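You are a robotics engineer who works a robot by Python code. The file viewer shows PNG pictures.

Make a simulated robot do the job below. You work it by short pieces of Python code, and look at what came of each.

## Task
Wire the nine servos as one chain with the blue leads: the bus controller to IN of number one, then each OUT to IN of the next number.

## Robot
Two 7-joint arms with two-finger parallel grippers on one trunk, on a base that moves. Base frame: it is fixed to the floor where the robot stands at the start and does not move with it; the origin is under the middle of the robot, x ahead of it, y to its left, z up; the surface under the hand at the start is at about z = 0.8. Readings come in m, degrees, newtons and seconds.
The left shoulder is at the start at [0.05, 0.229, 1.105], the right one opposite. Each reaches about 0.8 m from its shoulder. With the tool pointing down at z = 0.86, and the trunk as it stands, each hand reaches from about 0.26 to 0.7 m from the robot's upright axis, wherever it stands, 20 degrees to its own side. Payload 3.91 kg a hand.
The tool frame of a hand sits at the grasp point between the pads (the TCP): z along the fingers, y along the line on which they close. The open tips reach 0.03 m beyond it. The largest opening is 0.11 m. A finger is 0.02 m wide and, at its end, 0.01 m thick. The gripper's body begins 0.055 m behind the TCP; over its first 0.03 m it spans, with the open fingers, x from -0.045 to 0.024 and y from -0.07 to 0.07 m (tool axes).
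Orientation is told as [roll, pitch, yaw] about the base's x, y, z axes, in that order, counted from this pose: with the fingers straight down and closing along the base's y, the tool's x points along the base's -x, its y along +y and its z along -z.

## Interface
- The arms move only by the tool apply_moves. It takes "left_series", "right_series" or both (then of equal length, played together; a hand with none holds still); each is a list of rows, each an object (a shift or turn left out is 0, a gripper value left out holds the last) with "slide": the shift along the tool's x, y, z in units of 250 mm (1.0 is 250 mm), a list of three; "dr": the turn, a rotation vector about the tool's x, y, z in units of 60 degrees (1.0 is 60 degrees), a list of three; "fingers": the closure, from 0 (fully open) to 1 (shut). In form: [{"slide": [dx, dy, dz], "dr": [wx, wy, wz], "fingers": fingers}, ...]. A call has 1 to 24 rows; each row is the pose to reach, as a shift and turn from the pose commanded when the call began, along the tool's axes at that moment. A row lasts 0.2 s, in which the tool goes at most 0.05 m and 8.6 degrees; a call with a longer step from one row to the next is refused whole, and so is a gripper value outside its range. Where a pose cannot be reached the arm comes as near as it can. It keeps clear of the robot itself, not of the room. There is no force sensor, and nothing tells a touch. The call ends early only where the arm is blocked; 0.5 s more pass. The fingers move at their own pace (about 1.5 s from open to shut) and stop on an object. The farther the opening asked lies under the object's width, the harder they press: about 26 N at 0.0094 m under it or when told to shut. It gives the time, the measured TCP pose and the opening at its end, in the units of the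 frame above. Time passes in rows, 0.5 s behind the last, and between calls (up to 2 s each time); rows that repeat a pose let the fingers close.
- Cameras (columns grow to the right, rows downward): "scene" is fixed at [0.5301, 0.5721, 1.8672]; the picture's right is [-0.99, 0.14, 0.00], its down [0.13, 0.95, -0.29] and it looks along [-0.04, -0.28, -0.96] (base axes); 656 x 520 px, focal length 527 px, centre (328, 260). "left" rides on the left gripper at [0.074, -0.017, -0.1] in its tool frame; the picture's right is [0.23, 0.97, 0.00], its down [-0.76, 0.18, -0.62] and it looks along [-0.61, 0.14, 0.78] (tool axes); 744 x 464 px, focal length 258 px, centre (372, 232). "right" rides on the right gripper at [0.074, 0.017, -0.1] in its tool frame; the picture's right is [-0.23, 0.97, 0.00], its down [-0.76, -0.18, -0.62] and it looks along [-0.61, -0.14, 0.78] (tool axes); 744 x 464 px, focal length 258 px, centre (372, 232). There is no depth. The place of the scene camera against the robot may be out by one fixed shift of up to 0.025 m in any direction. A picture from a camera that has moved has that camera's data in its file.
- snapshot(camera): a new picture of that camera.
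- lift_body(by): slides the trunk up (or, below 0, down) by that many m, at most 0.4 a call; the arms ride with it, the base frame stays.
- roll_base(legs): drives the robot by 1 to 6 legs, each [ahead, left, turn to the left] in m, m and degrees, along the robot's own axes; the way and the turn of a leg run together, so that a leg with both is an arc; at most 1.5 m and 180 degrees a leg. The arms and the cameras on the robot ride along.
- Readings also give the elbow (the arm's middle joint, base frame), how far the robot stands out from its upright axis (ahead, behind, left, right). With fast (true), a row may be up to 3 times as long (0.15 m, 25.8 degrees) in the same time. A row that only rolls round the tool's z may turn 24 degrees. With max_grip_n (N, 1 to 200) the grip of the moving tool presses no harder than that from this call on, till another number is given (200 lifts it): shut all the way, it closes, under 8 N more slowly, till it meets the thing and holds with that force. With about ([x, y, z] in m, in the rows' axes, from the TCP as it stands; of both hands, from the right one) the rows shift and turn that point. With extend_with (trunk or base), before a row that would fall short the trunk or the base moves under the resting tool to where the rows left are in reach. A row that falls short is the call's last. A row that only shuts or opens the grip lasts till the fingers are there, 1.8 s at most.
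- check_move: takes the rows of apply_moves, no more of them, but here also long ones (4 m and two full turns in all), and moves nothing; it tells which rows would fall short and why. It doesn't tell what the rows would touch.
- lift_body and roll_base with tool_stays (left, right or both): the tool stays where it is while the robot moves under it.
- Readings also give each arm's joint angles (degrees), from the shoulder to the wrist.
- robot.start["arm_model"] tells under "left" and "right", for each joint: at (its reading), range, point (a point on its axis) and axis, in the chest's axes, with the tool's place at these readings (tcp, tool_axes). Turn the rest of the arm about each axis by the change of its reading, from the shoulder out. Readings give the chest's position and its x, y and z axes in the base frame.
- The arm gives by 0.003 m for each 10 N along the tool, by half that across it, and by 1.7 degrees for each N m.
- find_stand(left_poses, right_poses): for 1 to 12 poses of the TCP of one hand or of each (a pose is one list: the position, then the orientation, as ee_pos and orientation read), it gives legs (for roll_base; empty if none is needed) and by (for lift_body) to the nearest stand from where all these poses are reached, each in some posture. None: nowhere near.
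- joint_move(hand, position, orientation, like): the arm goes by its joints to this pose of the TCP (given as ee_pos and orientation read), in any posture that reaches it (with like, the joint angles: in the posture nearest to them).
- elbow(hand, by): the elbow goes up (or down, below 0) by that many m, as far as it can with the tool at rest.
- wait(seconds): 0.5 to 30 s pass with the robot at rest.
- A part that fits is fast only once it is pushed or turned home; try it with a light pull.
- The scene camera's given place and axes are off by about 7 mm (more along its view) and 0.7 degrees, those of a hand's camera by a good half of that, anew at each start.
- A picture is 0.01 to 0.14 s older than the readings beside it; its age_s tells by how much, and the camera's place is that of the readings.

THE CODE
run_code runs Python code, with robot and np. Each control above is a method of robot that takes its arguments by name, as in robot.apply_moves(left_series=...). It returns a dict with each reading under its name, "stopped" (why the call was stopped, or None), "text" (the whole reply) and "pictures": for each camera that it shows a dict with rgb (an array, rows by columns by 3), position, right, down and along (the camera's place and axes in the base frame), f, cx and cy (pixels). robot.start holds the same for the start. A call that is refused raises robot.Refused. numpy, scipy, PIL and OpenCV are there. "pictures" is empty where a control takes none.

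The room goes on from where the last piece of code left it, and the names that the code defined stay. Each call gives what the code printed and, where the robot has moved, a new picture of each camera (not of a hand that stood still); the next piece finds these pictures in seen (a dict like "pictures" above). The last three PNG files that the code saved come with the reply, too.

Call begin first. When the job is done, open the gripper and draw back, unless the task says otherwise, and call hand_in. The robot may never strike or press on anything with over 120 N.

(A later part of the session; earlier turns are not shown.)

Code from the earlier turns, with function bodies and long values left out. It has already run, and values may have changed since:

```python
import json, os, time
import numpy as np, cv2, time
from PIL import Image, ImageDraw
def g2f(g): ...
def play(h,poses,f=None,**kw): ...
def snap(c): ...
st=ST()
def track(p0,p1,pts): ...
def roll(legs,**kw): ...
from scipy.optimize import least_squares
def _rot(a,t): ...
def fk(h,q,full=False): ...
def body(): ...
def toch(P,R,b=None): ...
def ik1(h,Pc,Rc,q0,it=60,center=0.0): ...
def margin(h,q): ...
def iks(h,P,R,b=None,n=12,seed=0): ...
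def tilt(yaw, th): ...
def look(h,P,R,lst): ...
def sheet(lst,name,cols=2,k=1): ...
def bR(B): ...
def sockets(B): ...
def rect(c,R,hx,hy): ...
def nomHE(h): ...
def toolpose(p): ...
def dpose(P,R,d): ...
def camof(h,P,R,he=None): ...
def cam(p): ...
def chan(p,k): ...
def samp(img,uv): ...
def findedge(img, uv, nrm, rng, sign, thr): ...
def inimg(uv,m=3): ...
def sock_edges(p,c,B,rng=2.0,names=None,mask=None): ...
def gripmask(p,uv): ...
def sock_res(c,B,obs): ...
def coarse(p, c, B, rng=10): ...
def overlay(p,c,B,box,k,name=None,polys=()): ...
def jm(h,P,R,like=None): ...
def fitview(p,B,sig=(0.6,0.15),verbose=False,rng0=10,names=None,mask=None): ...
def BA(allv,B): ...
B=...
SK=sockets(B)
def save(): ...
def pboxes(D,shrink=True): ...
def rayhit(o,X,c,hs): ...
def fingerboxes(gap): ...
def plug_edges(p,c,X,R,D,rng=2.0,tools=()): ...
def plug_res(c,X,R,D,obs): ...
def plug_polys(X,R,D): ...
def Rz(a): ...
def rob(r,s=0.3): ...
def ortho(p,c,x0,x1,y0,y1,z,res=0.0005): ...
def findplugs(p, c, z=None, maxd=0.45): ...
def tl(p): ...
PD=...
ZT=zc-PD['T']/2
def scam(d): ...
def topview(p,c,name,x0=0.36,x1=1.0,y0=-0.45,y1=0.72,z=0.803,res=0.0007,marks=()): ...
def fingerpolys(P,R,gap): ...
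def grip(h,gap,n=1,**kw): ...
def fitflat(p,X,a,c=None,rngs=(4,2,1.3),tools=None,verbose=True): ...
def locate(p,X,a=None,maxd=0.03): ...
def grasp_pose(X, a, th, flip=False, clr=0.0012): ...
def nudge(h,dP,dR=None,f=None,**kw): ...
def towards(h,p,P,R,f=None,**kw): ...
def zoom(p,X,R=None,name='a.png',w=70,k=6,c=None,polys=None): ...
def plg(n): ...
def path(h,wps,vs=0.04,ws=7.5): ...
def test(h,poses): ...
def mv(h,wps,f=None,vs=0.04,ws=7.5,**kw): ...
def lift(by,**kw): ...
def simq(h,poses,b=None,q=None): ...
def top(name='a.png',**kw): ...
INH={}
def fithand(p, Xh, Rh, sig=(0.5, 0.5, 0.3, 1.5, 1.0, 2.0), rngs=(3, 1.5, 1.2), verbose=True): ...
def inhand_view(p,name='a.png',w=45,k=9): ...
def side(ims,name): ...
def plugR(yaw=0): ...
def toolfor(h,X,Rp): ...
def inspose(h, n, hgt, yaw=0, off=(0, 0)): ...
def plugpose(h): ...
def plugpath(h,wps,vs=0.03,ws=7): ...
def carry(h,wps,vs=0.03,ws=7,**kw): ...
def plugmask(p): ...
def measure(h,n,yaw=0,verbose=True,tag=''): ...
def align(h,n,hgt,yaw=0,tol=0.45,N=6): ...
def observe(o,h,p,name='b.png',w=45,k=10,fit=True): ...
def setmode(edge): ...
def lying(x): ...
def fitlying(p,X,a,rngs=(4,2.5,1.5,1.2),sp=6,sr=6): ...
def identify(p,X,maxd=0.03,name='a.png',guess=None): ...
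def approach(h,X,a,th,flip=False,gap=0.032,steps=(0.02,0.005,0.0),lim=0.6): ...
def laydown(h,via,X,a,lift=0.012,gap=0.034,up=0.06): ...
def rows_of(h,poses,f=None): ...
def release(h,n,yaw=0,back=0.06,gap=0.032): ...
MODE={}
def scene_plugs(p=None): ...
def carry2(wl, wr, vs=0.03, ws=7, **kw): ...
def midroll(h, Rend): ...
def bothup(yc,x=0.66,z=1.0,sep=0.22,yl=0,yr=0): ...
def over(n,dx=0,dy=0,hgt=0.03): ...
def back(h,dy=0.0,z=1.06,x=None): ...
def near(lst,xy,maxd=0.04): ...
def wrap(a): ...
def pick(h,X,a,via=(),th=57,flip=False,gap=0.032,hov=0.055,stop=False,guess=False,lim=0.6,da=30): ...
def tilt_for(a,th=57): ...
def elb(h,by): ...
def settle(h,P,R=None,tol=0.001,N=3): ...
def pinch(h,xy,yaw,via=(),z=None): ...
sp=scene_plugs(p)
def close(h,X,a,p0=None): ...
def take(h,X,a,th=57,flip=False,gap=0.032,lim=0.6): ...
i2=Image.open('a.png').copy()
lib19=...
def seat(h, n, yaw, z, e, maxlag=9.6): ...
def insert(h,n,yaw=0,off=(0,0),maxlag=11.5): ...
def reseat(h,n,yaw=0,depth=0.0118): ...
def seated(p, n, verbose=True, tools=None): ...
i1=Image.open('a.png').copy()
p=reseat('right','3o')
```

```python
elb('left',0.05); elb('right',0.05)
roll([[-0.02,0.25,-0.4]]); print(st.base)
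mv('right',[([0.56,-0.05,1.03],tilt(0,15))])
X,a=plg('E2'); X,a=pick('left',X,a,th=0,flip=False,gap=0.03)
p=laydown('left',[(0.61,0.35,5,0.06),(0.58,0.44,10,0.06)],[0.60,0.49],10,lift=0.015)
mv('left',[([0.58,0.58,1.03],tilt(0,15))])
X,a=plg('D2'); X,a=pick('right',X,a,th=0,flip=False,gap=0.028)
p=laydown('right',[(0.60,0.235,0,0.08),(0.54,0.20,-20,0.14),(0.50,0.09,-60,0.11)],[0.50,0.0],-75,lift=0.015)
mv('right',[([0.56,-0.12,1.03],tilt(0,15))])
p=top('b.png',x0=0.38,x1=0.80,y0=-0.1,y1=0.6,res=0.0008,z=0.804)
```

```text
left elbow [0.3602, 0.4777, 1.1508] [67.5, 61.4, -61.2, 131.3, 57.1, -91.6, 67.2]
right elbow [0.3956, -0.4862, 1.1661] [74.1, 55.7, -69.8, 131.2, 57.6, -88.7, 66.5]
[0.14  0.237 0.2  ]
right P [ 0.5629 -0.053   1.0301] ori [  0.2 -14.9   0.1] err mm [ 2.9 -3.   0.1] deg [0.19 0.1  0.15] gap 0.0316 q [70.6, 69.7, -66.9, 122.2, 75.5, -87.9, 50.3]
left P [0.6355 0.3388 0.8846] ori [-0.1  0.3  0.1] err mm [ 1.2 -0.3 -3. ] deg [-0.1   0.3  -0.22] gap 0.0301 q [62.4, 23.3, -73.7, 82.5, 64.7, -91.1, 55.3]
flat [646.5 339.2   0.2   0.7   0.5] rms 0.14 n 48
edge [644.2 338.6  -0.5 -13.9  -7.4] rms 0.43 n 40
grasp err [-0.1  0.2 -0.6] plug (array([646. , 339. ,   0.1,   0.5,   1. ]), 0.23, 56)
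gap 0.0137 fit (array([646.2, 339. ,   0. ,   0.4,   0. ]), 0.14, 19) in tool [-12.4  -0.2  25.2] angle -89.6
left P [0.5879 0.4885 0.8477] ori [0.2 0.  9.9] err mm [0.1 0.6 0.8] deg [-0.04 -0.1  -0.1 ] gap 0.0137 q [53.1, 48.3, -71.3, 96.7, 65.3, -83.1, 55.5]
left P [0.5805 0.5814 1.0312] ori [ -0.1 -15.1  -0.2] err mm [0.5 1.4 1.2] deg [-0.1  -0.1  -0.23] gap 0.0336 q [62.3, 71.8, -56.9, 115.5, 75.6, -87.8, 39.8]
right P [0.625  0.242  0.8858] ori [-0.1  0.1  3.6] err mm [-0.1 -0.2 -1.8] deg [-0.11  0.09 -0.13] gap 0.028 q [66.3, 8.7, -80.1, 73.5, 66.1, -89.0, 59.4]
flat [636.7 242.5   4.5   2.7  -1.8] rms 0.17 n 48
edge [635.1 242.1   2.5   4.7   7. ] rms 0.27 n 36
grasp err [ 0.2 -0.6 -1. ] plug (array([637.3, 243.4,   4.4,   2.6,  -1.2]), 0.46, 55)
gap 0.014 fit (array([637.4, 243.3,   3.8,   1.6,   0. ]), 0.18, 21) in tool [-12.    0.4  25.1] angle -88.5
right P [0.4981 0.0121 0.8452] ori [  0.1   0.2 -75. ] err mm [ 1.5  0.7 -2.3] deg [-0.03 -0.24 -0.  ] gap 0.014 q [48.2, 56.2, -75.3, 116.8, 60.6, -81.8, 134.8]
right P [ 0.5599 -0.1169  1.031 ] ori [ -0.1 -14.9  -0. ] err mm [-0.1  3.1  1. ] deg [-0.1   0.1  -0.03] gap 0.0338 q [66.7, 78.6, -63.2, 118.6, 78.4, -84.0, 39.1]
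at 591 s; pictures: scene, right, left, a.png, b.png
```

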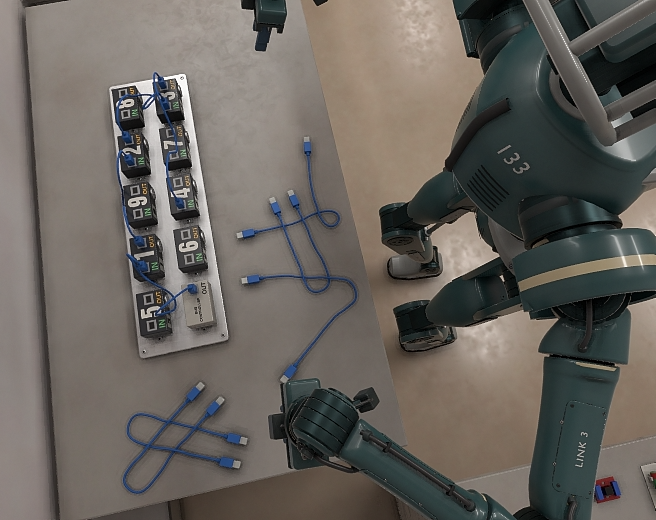

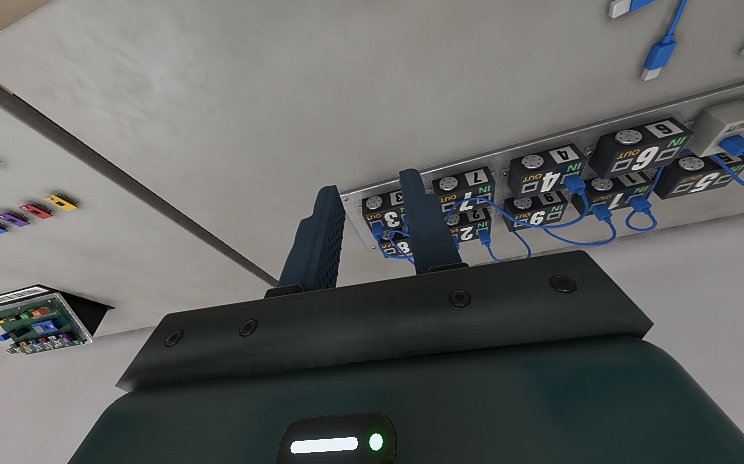

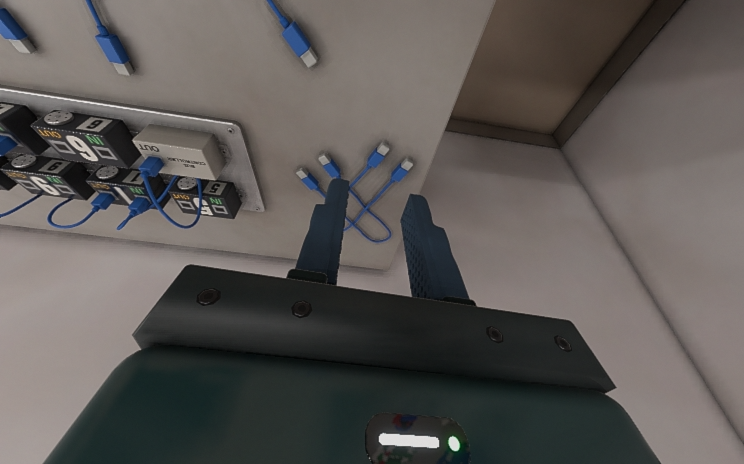

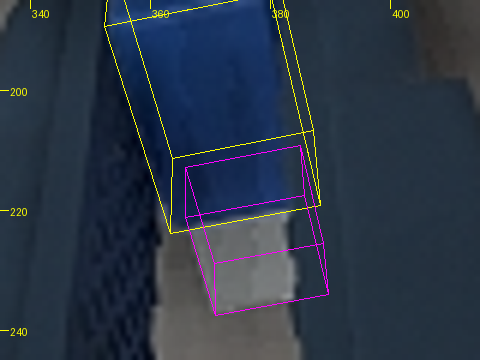

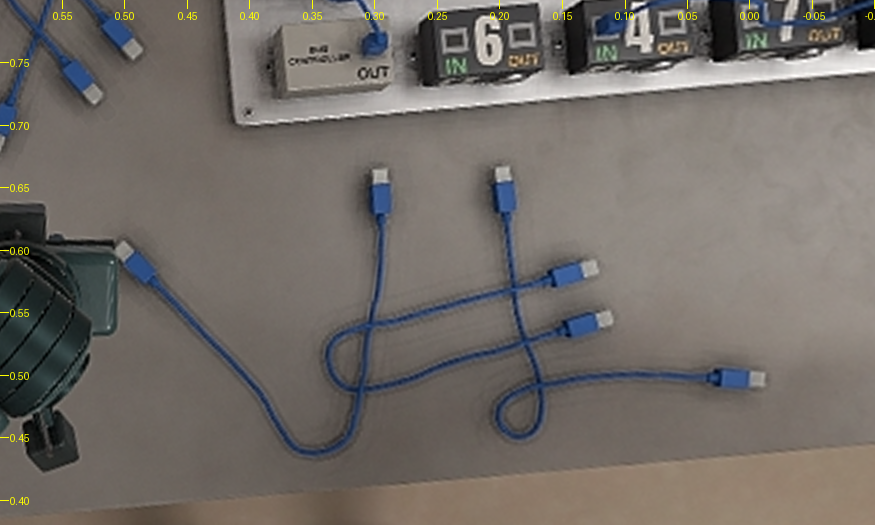

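```python
mv('left',[([0.55,0.66,1.05],None)])
X,a=plg('C1'); X,a=pick('right',X,a,th=0,flip=False,gap=0.028)
p=laydown('right',[(0.58,0.17,-70,0.07),(0.56,0.28,-45,0.15),(0.61,0.37,0,0.11)],[0.675,0.39],10,lift=0.015)
mv('right',[([0.60,0.3,1.0],None),([0.56,-0.05,1.03],tilt(90,0))])
p=top('b.png',x0=0.38,x1=0.80,y0=-0.1,y1=0.6,res=0.0008,z=0.804); sp=scene_plugs(p); print([q for q in sp if q[0][0]<0.69])
```

```text
left P [0.55   0.6596 1.0501] ori [ -0.2 -15.1  -0.2] err mm [ 0.  -0.4  0.1] deg [-0.19 -0.1  -0.25] gap 0.0336 q [62.1, 86.6, -56.4, 114.1, 84.3, -82.4, 26.9]
right P [0.5817 0.1524 0.89  ] ori [ -0.1  -0.1 -73.8] err mm [1.8 3.  2.4] deg [-0.12  0.07  0.23] gap 0.0278 q [58.1, 26.7, -72.5, 96.4, 62.1, -94.7, 138.1]
flat [583.2 138.6 285.9   1.3  -2.4] rms 0.23 n 49
edge [582.7 140.1 284.6   3.1   7.4] rms 0.44 n 41
grasp err [0.2 0.  0.3] plug (array([584.2, 138.9, 285.6,   5.3,  -3.3]), 0.29, 53)
gap 0.0138 fit (array([585.2, 138.3, 287. ,   0.8,  -0. ]), 0.37, 18) in tool [-12.6   1.   26.2] angle -88.9
Traceback (most recent call last):
  File "code73", line 4, in <module>
    p=laydown('right',[(0.58,0.17,-70,0.07),(0.56,0.28,-45,0.15),(0.61,0.37,0,0.11)],[0.675,0.39],10,lift=0.015)
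RuntimeError: not reachable: right hand would fall short: row 13 (row 13: joint 2 at its end (1 is at the shoulder); short by 0.036 m and 3.0 degrees; no clear posture reaches the last pose from here; it does with the base 0.1 m ahead and 0.0 to the left; it does with the tool turned by [25.0, -17.0, 0.0] degrees about the base axes; with extend_with the robot looks for a place from which the rows are in reach)
at 600 s; pictures: scene, right, left, a.png
```

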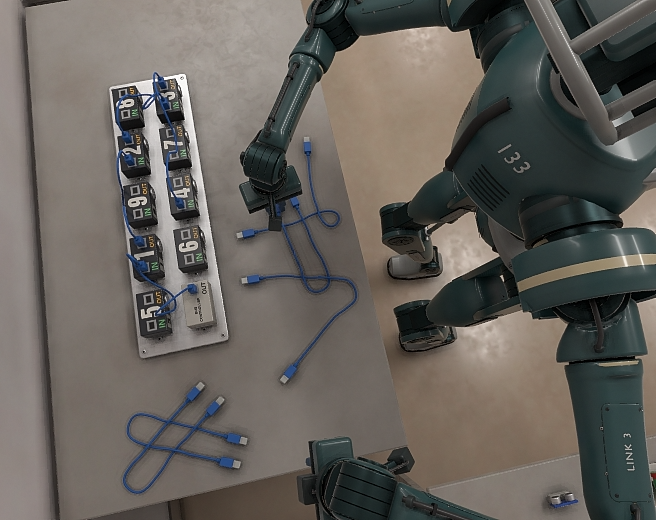

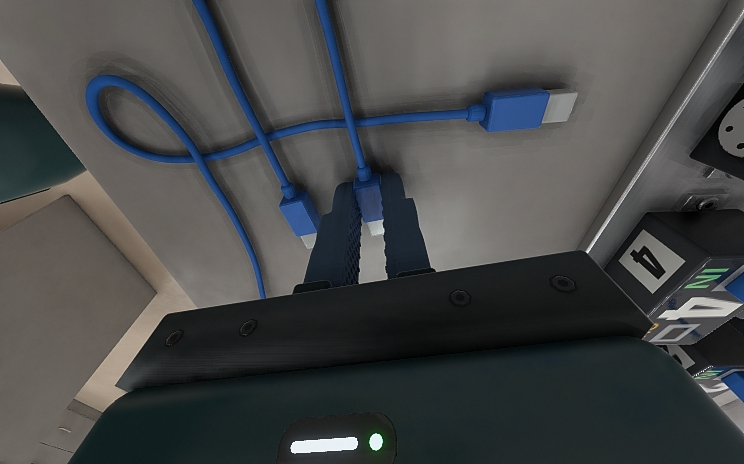

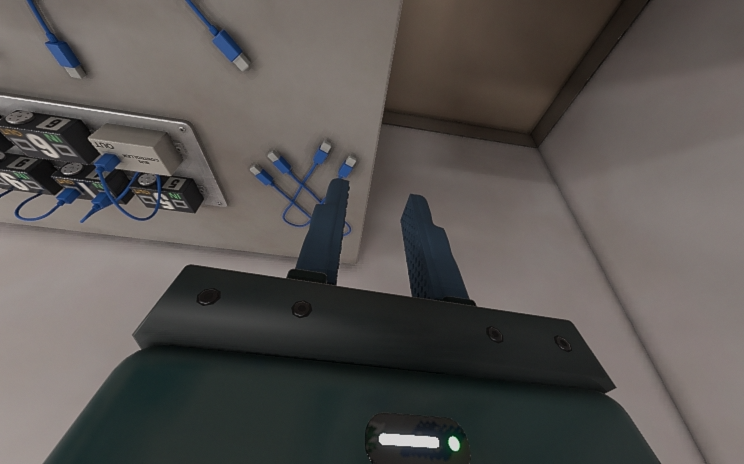

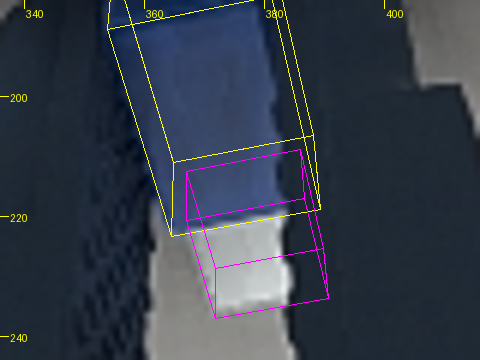

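```python
lib20=r'''
def flatR(h,a):
    Rp0=plugpose(h)[1]; return Rz(a-np.degrees(np.arctan2(Rp0[1,0],Rp0[0,0])))@Rp0
def fly(h,via):
    return carry(h,[(np.array([v[0],v[1],ZT+0.0065+v[3]]),flatR(h,v[2])) for v in via],vs=0.02)
def putdown(h,gap=0.032,up=0.06):
    zt=toolpose(st.ref[h])[0][2]
    nudge(h,np.array([0,0,zt+0.004-st.meas[h][0][2]])); nudge(h,np.array([0,0,zt+0.0003-st.meas[h][0][2]]))
    grip(h,gap); nudge(h,np.array([0,0,up]),vs=0.02); return snap(h)
def laydown(h,via,X,a,lift=0.012,gap=0.032,up=0.06):
    X0,Rp0=plugpose(h); a0=np.degrees(np.arctan2(Rp0[1,0],Rp0[0,0]))
    w=[(X0[0],X0[1],a0,lift)] if X0[2]<ZT+0.015 else []
    fly(h,w+[tuple(v) if len(v)>3 else (*v,lift) for v in via]+[(X[0],X[1],a,lift)]); return putdown(h,gap,up)
'''
open('lib20.py','w').write(lib20); exec(lib20)
mv('left',[([0.55,0.58,1.08],None)])
fly('right',[(0.585,0.14,-73,0.02),(0.575,0.17,-65,0.11)])
roll([[0.01,0.12,0]]); print(st.base)
p=laydown('right',[(0.56,0.30,-40,0.15),(0.61,0.37,0,0.11)],[0.675,0.39],10,lift=0.015)
mv('right',[([0.60,0.3,1.0],None),([0.56,0.02,1.03],tilt(90,0))])
p=top('b.png',x0=0.38,x1=0.80,y0=-0.1,y1=0.6,res=0.0008,z=0.804); sp=scene_plugs(p); print([q for q in sp if q[0][0]<0.69])
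```

```text
left P [0.5489 0.5803 1.0789] ori [  0.  -15.1  -0.1] err mm [-1.1  0.3 -1.1] deg [-0.  -0.1 -0.1] gap 0.0336 q [66.6, 75.9, -53.2, 121.2, 82.1, -93.7, 41.9]
right P [0.5696 0.1804 0.9435] ori [ -0.3  -0.1 -65. ] err mm [ 0.8 -0.7  0.3] deg [-0.09  0.25 -0.  ] gap 0.0137 q [63.7, 23.0, -71.6, 99.6, 67.3, -100.8, 135.6]
[0.1482 0.3626 0.1   ]
right P [0.6623 0.3878 0.8493] ori [-0.3 -0.1  9.9] err mm [-0.4  0.8  1.1] deg [ 0.02 -0.1  -0.11] gap 0.0137 q [67.1, 0.1, -85.0, 56.2, 67.9, -81.7, 46.9]
right P [0.5563 0.0198 1.029 ] ori [ 0.  -0.3 90.2] err mm [-3.7 -0.2 -1. ] deg [0.3 0.  0.2] gap 0.032 q [73.7, 71.3, -69.1, 111.6, 87.3, -96.7, -50.7]
[(array([0.675, 0.389, 0.807]), 12), (array([0.652, 0.295, 0.807]), 352), (array([0.653, 0.197, 0.807]), 4), (array([0.594, 0.496, 0.807]), 44), (array([0.543, 0.126, 0.807]), 284), (array([0.497, 0.003, 0.807]), 268)]
at 615 s; pictures: scene, right, left, b.png
```

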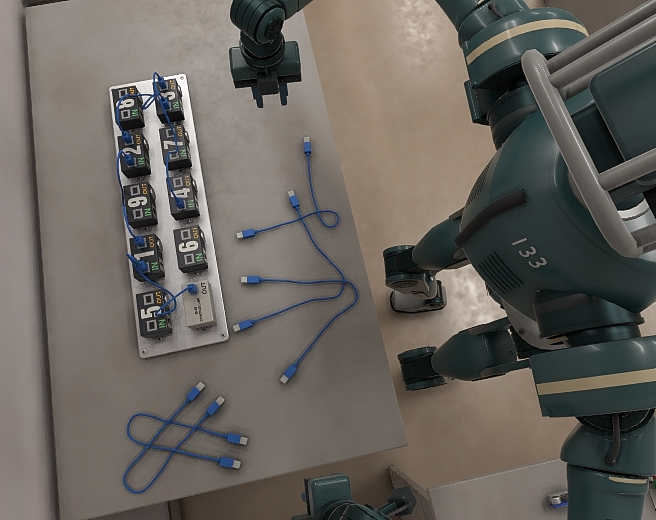

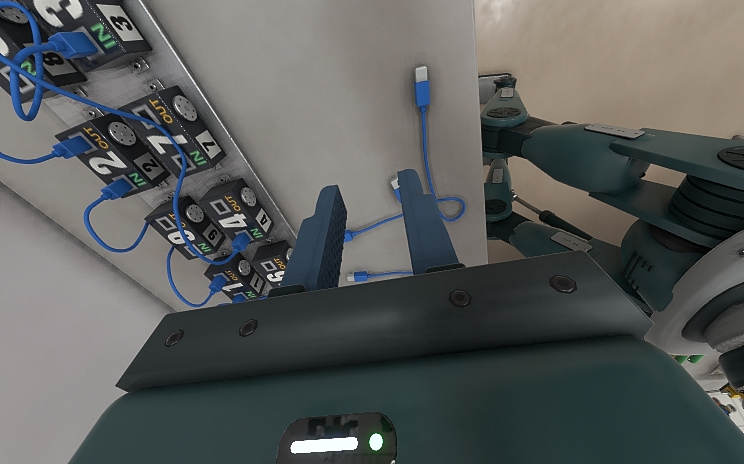

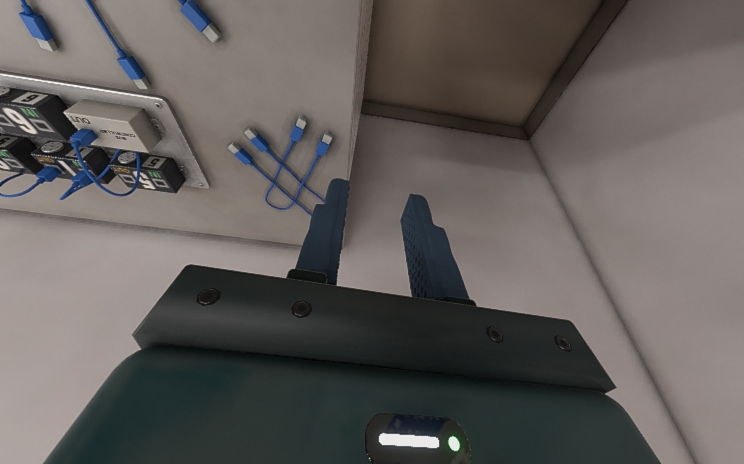

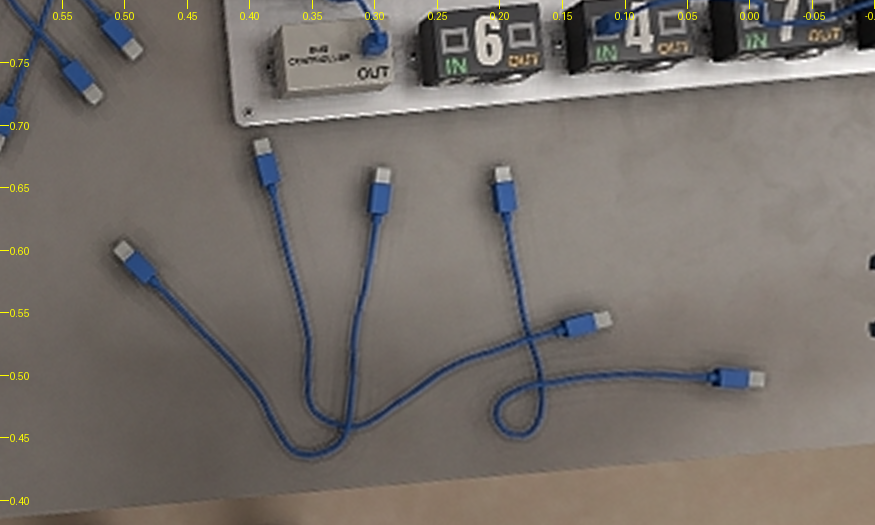

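```python
X,a=pick('right',[0.652,0.295],-7,via=[([0.60,0.2,0.97],tilt(175,-45))]); i2=Image.open('a.png').copy()
carry('right',[(X+[0,0,0.02],None),([0.645,0.275,0.85],Rz(20))])
X,a=near(scene_plugs(),[0.594,0.496]); print(X,a)
X,a=pick('left',X,a,via=[([0.57,0.62,1.0],tilt(-90,0)),([0.56,0.55,0.97],tilt(200,-45))]); side([Image.open('a.png'),i2],'a.png')
carry('left',[(X+[0,0,0.05],None)])
bothup(0.385,x=0.65,z=1.02,sep=0.23)
```

```text
right P [0.6134 0.3001 0.8816] ori [ -0.1  56.9 172.7] err mm [-4.6  0.9  0.1] deg [ 0.07  0.09 -0.22] gap 0.032 q [61.4, 22.9, -104.0, 108.4, 0.4, -91.0, -73.0]
flat [652.2 296.  352.9   0.5   0.4] rms 0.12 n 48
edge [650.8 296.4 354.7   1.9  -8.6] rms 0.40 n 38
grasp err [-0.3 -0.2 -0.5] plug (array([652.3, 296.3, 353.1,   0.9,   2.3]), 0.2, 57)
gap 0.0139 fit (array([651.9, 295.1, 354. ,   0.9,   0.1]), 0.18, 29) in tool [ 2.6  0.5 39.8] angle 31.7
right P [0.6116 0.2645 0.8673] ori [  -0.1   58.4 -160.1] err mm [-0.2  1.  -1.4] deg [ 0.09 -0.1  -0.01] gap 0.0139 q [66.7, 40.6, -113.5, 114.2, -12.5, -57.2, -78.4]
[0.593 0.495 0.807] 52
left P [0.5688 0.4685 0.8819] ori [   0.    57.3 -127.7] err mm [-3.1  0.5  0.4] deg [ 0.24 -0.18  0.3 ] gap 0.0319 q [74.6, 6.7, -117.4, 97.3, 42.5, -115.5, -28.7]
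flat [593.2 495.8  52.3  -0.2  -1.7] rms 0.17 n 48
edge [592.6 494.7  50.    2.7   6.9] rms 0.24 n 36
grasp err [ 1.1  0.6 -1.1] plug (array([593.7, 496. ,  52.4,   0.4,  -1.8]), 0.21, 51)
gap 0.0139 fit (array([592.5, 496. ,  53. ,   0.2,   0.1]), 0.14, 29) in tool [ 2.9 -0.2 38. ] angle 33.2
left P [0.5712 0.4701 0.8758] ori [  -0.3   56.7 -128.2] err mm [-2.4  0.7  0.4] deg [-0.04  0.06 -0.32] gap 0.0139 q [78.0, 5.0, -121.5, 96.5, 47.2, -111.3, -26.2]
left P [0.6317 0.499  1.0523] ori [ -0.1 -33.2   5. ] err mm [ 0.   0.3 -1. ] deg [-0.08  0.    0.12] gap 0.0139 q [81.1, 40.5, -79.8, 118.8, 53.3, -91.7, 79.7]
right P [0.6311 0.2669 1.0568] ori [  0.1 -31.8   4.6] err mm [-0.3 -1.   1.6] deg [ 0.09 -0.07 -0.17] gap 0.014 q [59.1, 27.1, -53.7, 116.5, 41.0, -105.4, 59.0]
at 644 s; pictures: scene, right, left, a.png
```

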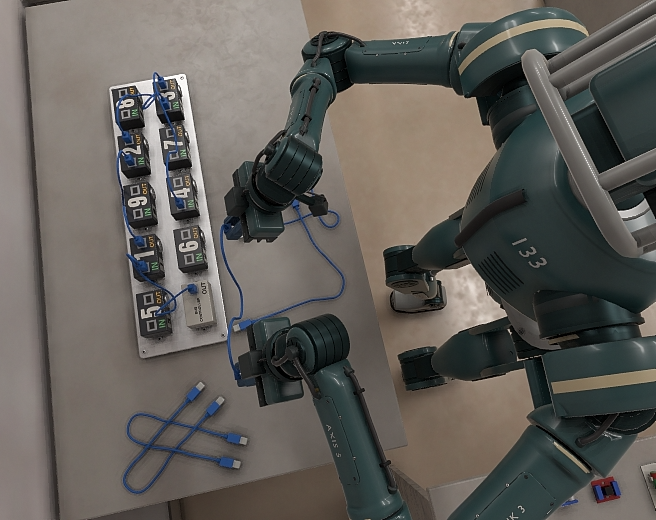

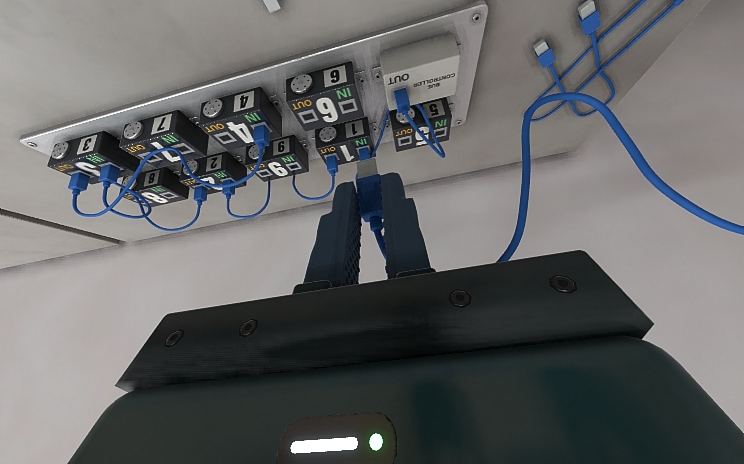

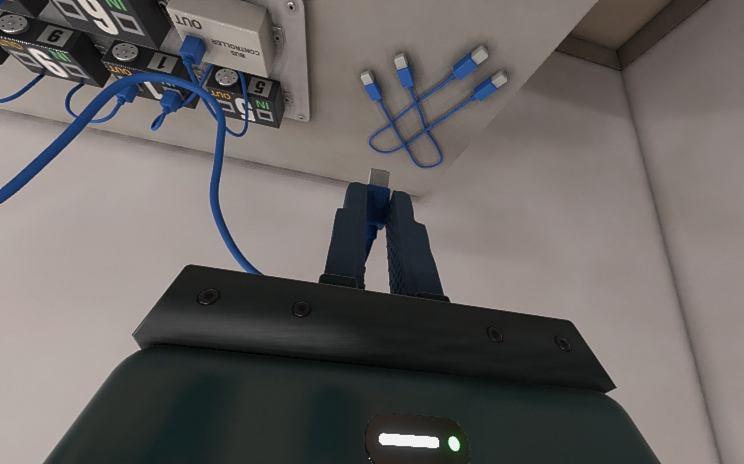

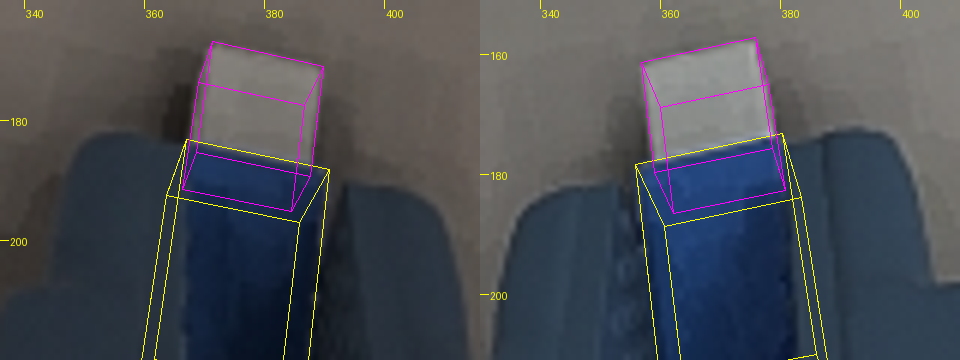

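```python
elb('right',0.05)
carry2([([0.65,0.525,1.04],plugR(0))],[([0.65,0.245,1.04],plugR(0))])
roll([[0.02,-0.14,0]]); print(st.base)
carry2([(over('5i',0.0,0,0.15),plugR(0)),(over('5i',0.0,0,0.05),None)],[(over('4o',-0.05,0.015,0.15),plugR(0)),(over('4o',-0.05,0.015,0.03),None)])
carry2([(over('5i',0,0,0.025),None)],[(over('4o',0,0,0.018),None)],vs=0.015)
```

```text
right elbow [0.4575, -0.0164, 1.1227] [69.7, 32.3, -65.5, 116.5, 49.0, -98.2, 66.7]
left P [0.6291 0.5249 1.0735] ori [  0.  -33.2   4.7] err mm [-2.6  1.2  0.2] deg [-0.    0.01 -0.12] gap 0.0139 q [83.7, 45.3, -78.1, 120.6, 57.4, -91.5, 76.6]
right P [0.6284 0.2422 1.0768] ori [ -0.  -31.7   4.9] err mm [-3.  -0.7  1.6] deg [-0.    0.02  0.08] gap 0.014 q [70.7, 36.1, -62.2, 118.3, 52.7, -99.2, 64.2]
[0.1705 0.2198 0.4   ]
left P [0.82   0.3711 0.9423] ori [  0.  -33.2   4.8] err mm [ 2.2 -0.2  0.2] deg [-0.    0.01 -0.02] gap 0.0139 q [74.4, 25.2, -84.2, 71.9, 48.9, -65.3, 58.6]
right P [0.7036 0.0947 0.9265] ori [ -0.1 -31.9   4.8] err mm [0.9 3.4 2.6] deg [-0.07 -0.18 -0.07] gap 0.014 q [57.9, 35.2, -71.1, 102.4, 37.7, -77.3, 59.0]
left P [0.8205 0.3712 0.9159] ori [  0.  -33.2   4.8] err mm [ 2.7 -0.1 -1.2] deg [-0.    0.01 -0.02] gap 0.0139 q [72.0, 24.3, -84.6, 69.7, 47.1, -62.7, 58.9]
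right P [0.7552 0.0819 0.912 ] ori [  0.  -31.8   4.8] err mm [1.4 1.3 0.1] deg [ 0.01 -0.08 -0.02] gap 0.014 q [59.1, 31.6, -70.1, 88.8, 39.7, -70.7, 51.4]
at 651 s; pictures: scene, right, left
```

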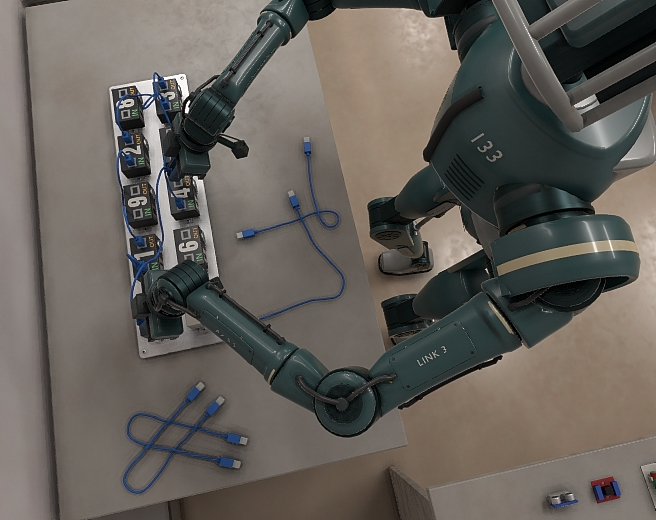

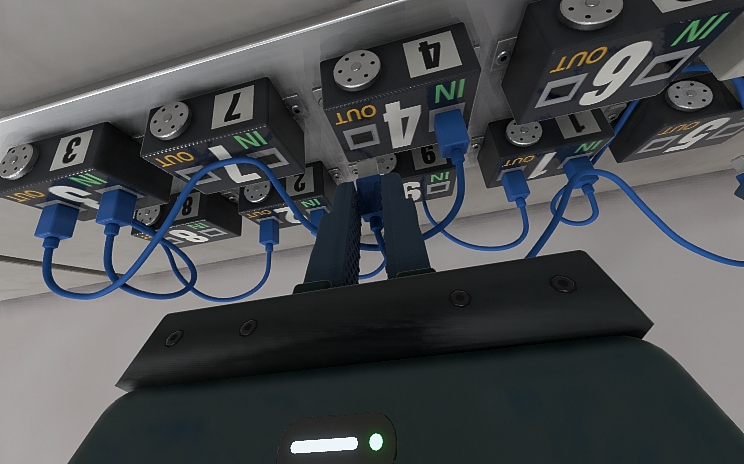

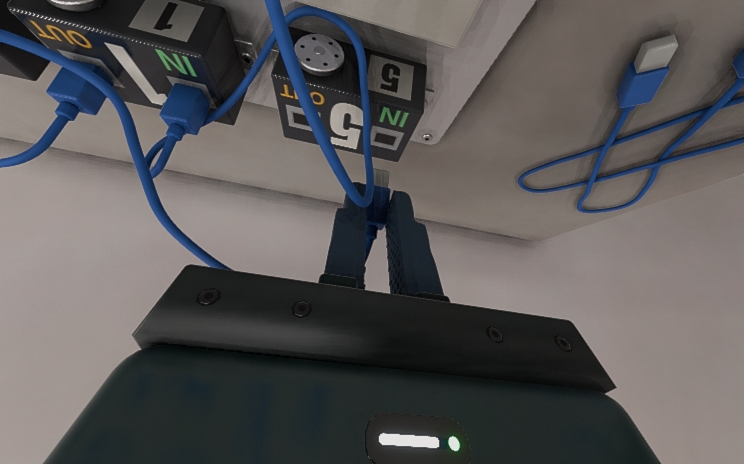

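```python
p=insert('right','4o',0); grip('right',0.032)
setmode(MODE['left']); p=align('left','5i',0.005); fithand(p,*INH['left']); inhand_view(p,'b.png',w=70,k=6)
```

```text
aligned [0.31 0.06 4.56] [ 0.  -0.1  0.1] n 379
in hand d [ 0.02  0.26  0.06 -0.66  0.07 -0.03] n 28 rms 0.18
push [(2.1, 1.8), (-0.4, -0.4), (-2.9, -1.9), (-5.4, -3.0), (-7.9, -5.7), (-9.9, -6.1), (-11.9, -6.7), (-13.9, -7.5), (-15.9, -8.0), (-17.9, -12.2)]
4o seat [(-19.9, -12.24), (-21.8, -12.22)] home [ -0.08   0.18 -12.22] under pull [ -0.14   0.19 -12.16]
 5i tip mm [ 1.81 -0.33 24.25] deg [-0.   0.   0.1] n 76 d [-0.3 -0.5 -0.3]
 5i tip mm [-2.13 -0.16  4.3 ] deg [-0.   0.   0.1] n 73 d [-0.9 -0.1  0.1]
 5i tip mm [-0.19  0.62  5.21] deg [-0.   0.   0.1] n 69 d [-0.8 -0.3 -0. ]
 5i tip mm [-0.17 -0.56  5.48] deg [-0.1  0.   0.1] n 74 d [-0.8  0.3  0.3]
 5i tip mm [ 0.35 -0.23  4.82] deg [-0.1  0.   0. ] n 73 d [-0.2 -0.5  0.2]
in hand d [ 0.11  0.19  0.01 -0.2  -0.01 -0.56] n 13 rms 0.45
at 663 s; pictures: scene, right, left, a.png, b.png
```

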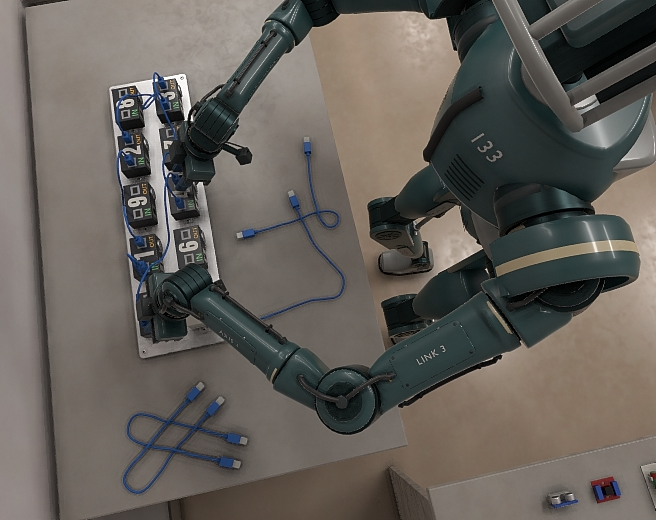

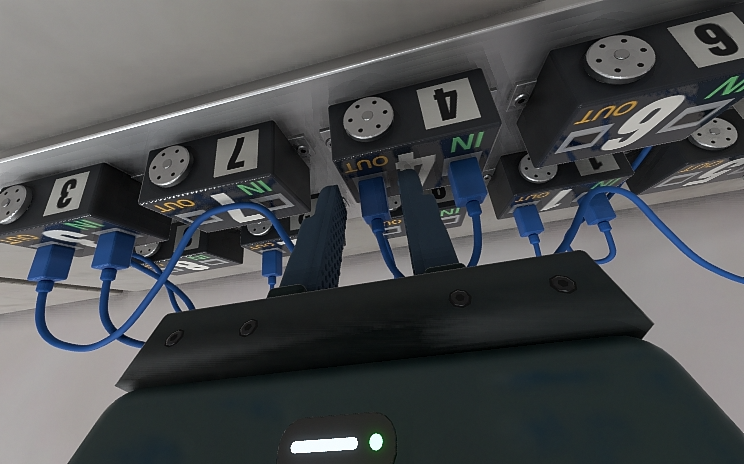

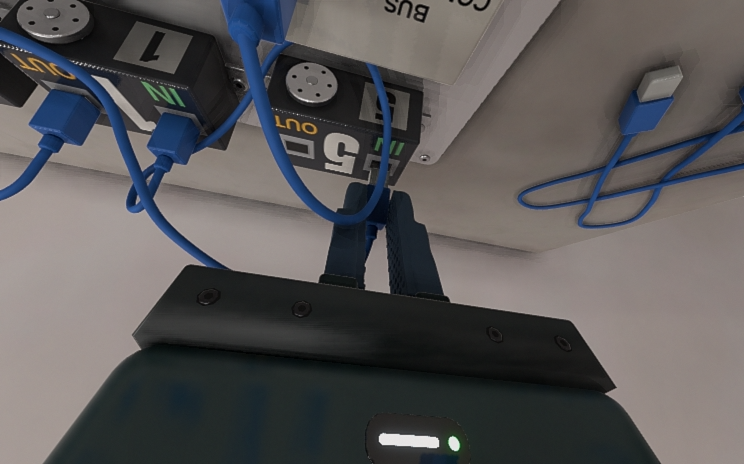

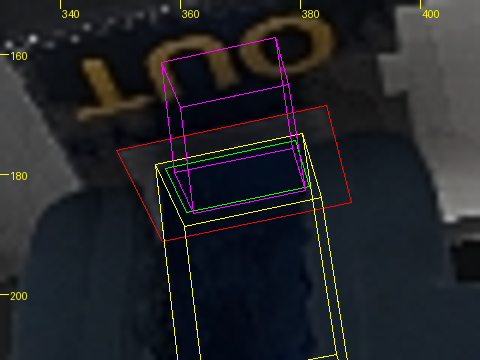

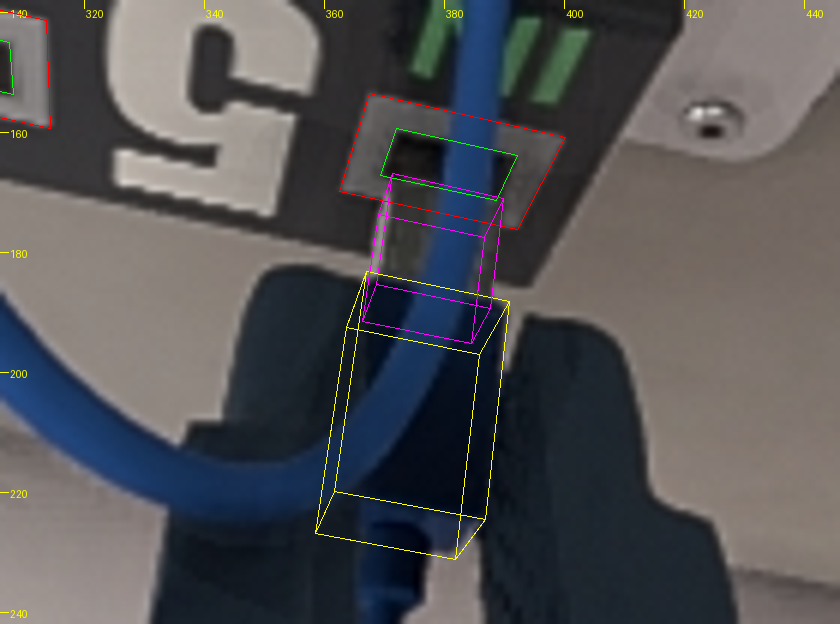

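```python
p=insert('left','5i',0)
p=release('right','4o'); seated(p,'4o'); i2=Image.open('a.png').copy(); p=release('left','5i'); seated(p,'5i'); side([Image.open('a.png'),i2],'a.png')
back('left',0.12); back('right',-0.10)
p=top('b.png',x0=0.42,x1=0.98,y0=-0.25,y1=0.5,res=0.0008,z=0.83)
```

```text
aligned [ 0.37 -0.23  4.83] [-0.1  0.   0. ] n 74
in hand d [ 0.17  0.09  0.01  0.03 -0.   -0.1 ] n 12 rms 0.39
[(2.3, 3.2), (-0.2, 0.2), (-2.7, -0.0), (-5.2, -0.3)] [ 0.7942  0.8193 -0.3471]
Traceback (most recent call last):
  File "code78", line 2, in <module>
    p=insert('left','5i',0)
RuntimeError: blocked at -0.3
at 665 s; pictures: scene, left, a.png
```

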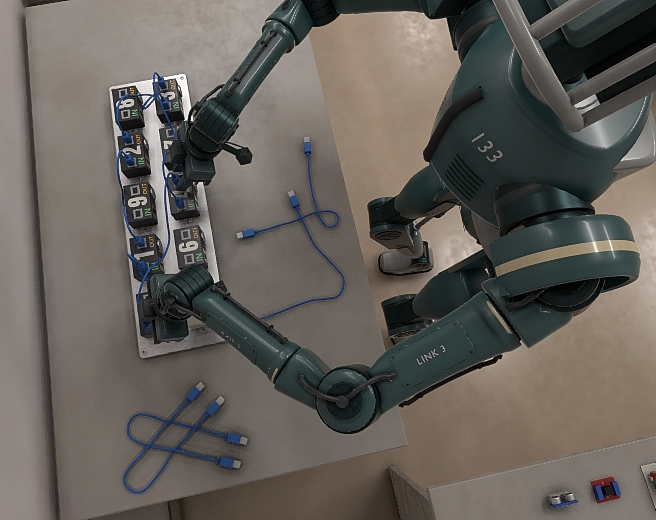

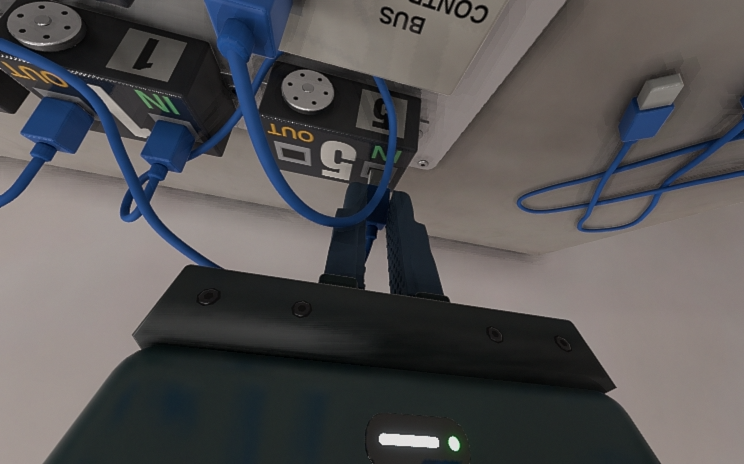

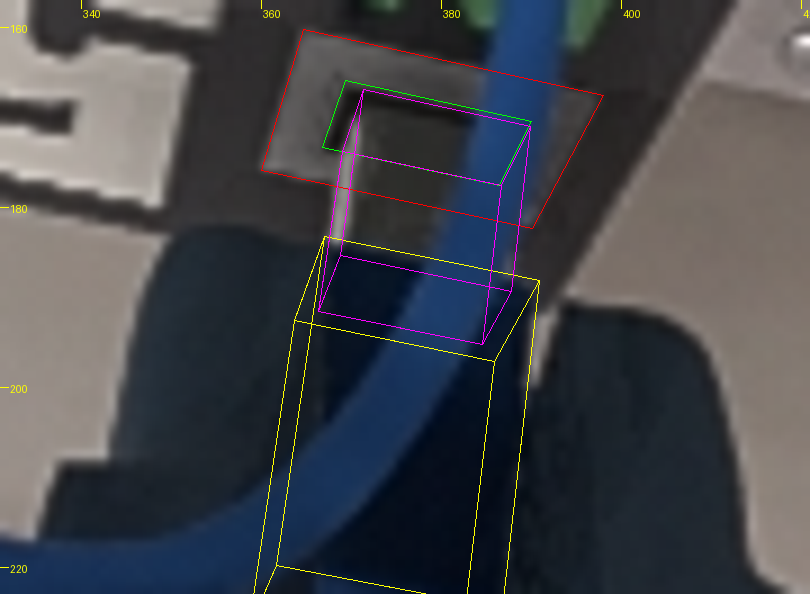

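```python
nudge('left',np.array([0,0,0.005]))
p=insert('left','5i',0,off=(-0.0008,-0.0002))
```

```text
aligned [-1.16 -0.4   3.99] [-0.  0.  0.] n 74
in hand d [ 0.16  0.06 -0.    0.1  -0.   -0.25] n 11 rms 0.38
push [(1.5, 2.2), (-1.0, 0.2), (-3.5, -0.7), (-6.0, -2.6), (-8.5, -5.1), (-10.5, -5.8), (-12.5, -6.7), (-14.5, -7.5), (-16.5, -10.7)]
5i seat [(-18.5, -11.3), (-20.5, -11.88), (-21.5, -11.99)] home [ -0.63  -0.37 -11.99] under pull [ -0.41  -0.47 -12.11]
at 675 s; pictures: scene, left, a.png
```

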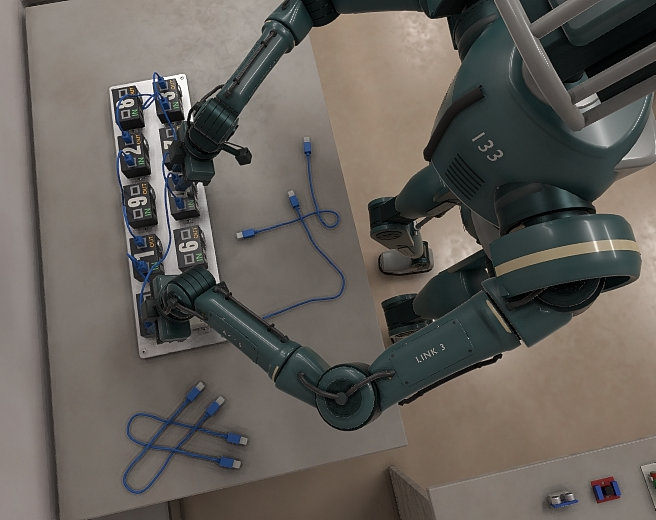

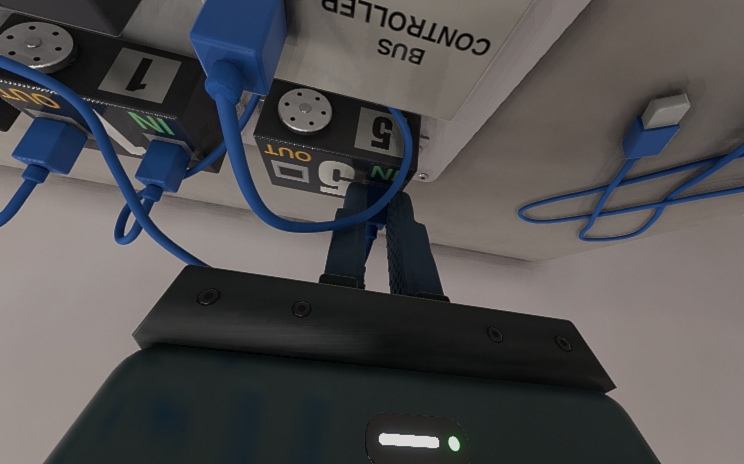

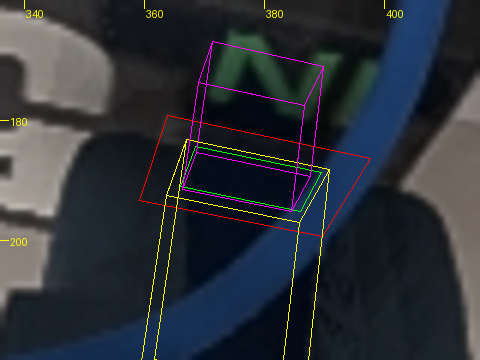

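```python
p=release('right','4o'); seated(p,'4o'); i2=Image.open('a.png').copy(); p=release('left','5i'); seated(p,'5i'); side([Image.open('a.png'),i2],'a.png')
back('left',0.12); back('right',-0.10)
p=top('b.png',x0=0.42,x1=0.98,y0=-0.25,y1=0.5,res=0.0008,z=0.83)
```

```text
4o housing offset mm [-0.04 -0.19  0.59] n 31 rms 0.17
5i housing offset mm [-0.01 -0.16 -0.38] n 23 rms 0.16
left P [0.6072 0.4864 1.0548] ori [  0.  -33.8   4.7] err mm [-3.4 -1.7 -5.2] deg [-0.11 -0.28 -0.06] gap 0.0316 q [78.0, 68.8, -75.7, 131.6, 57.8, -81.8, 67.6]
right P [ 0.6102 -0.0228  1.0604] ori [  0.  -31.5   5. ] err mm [-0.4  0.   0.4] deg [0.02 0.09 0.29] gap 0.0319 q [61.1, 63.9, -54.5, 130.2, 60.1, -86.8, 54.4]
at 684 s; pictures: scene, right, left, a.png, b.png
```

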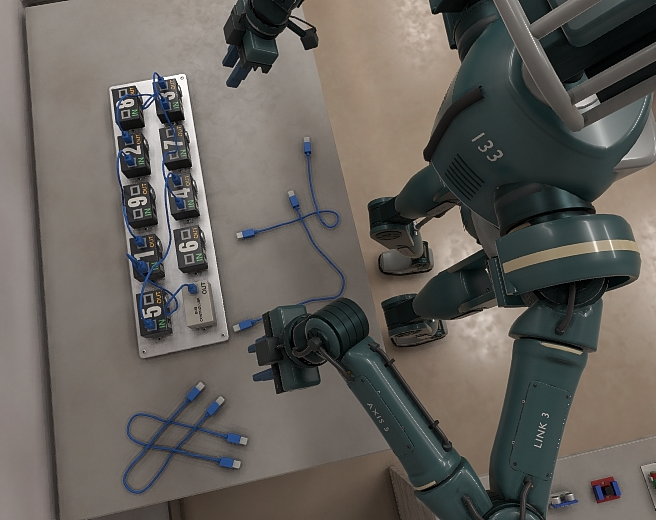

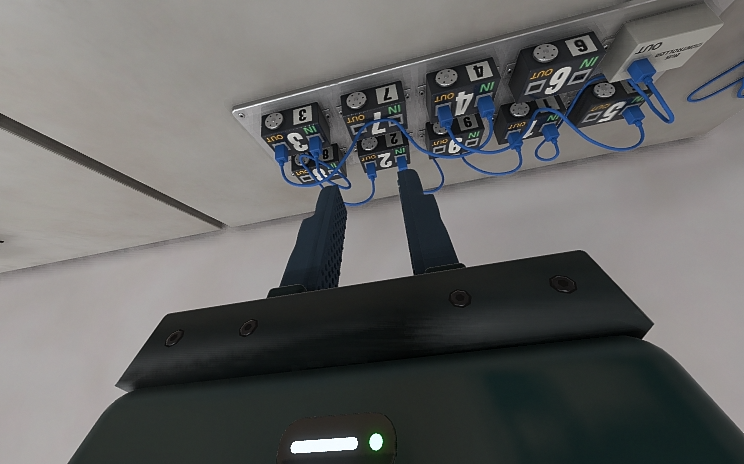

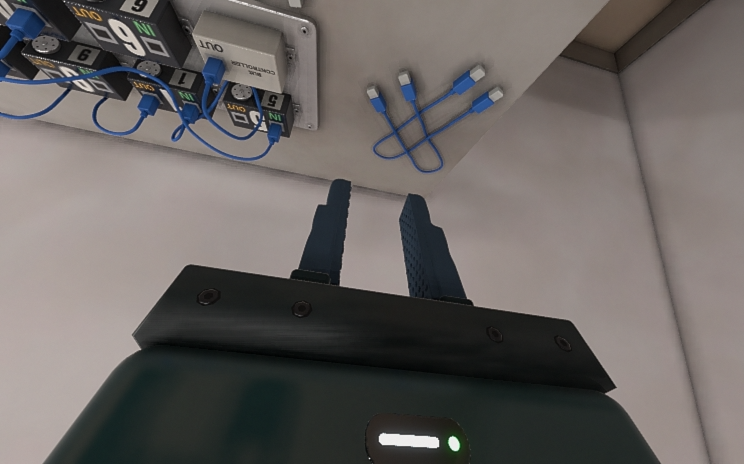

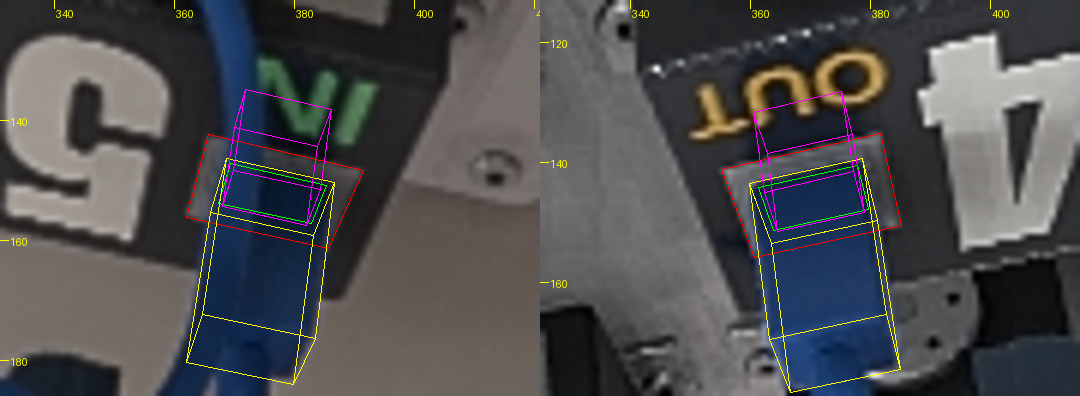

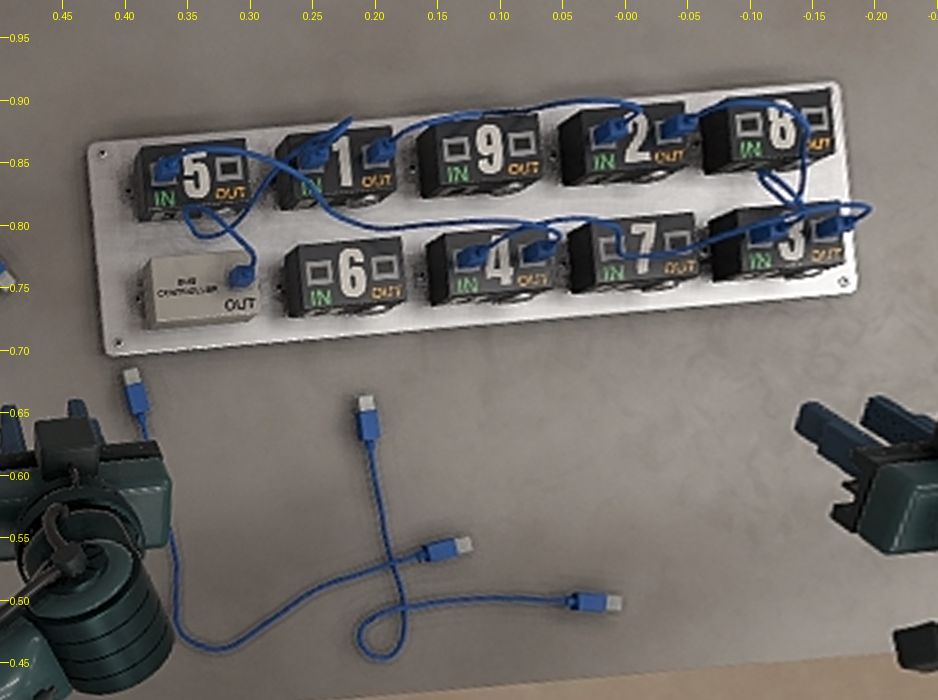

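```python
lib21=r'''
def above(h,n,hgt=0.25,via=(),dx=0,dy=0):
    R=tilt(B['yaw']+180,-33); t,_=nomHE(h); P=SK[n]+[dx,dy,hgt]-R@t
    mv(h,list(via)+[(P,R)],f=0.0); p=snap(h); fitview(p,B,sig=(0.45,0.06),rng0=0); return p
def plan(p,n,wy=0.09,wx=0.075,res=0.0003,dx=0):
    X=SK[n]; topview(p,cam(p),'t.png',x0=X[0]-wx+dx,x1=X[0]+wx+dx,y0=X[1]-wy,y1=X[1]+wy,z=X[2],res=res); return Image.open('t.png').copy()
'''
open('lib21.py','w').write(lib21); exec(lib21)
mv('left',[([0.62,0.42,1.05],tilt(-90,0)),([0.64,0.36,1.05],tilt(190,-33))])
p5=above('left','5o'); p6=above('left','6i',dy=-0.026)
side([plan(p5,'5o',dx=-0.02),plan(p6,'6i',dx=0.02)],'a.png'); os.remove('t.png')
mv('left',[([0.62,0.45,1.03],tilt(190,-40))],f=g2f(0.032))
```

```text
left P [0.6413 0.3602 1.0481] ori [  -0.    32.9 -170.2] err mm [ 1.3  0.2 -1.9] deg [-0.02  0.1  -0.2 ] gap 0.0316 q [90.1, 40.1, -90.1, 120.4, 57.1, -89.9, -90.1]
left P [0.8338 0.3055 0.9713] ori [  -0.3   33.  -175.2] err mm [-0.8  2.4 -0.1] deg [0.25 0.02 0.14] gap 0.11 q [84.6, 13.9, -96.5, 62.5, 59.5, -63.2, -117.0]
left P [0.7512 0.208  0.9719] ori [  -0.2   33.  -175.1] err mm [-1.2  2.   0.5] deg [0.17 0.01 0.19] gap 0.11 q [84.4, 6.8, -97.2, 75.7, 53.5, -74.2, -98.5]
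left P [0.6207 0.4479 1.0309] ori [   0.4   40.1 -169.7] err mm [ 0.7 -2.1  0.9] deg [-0.28 -0.15  0.04] gap 0.0321 q [90.2, 59.4, -98.4, 131.9, 44.2, -80.1, -91.5]
at 695 s; pictures: scene, left, a.png
```

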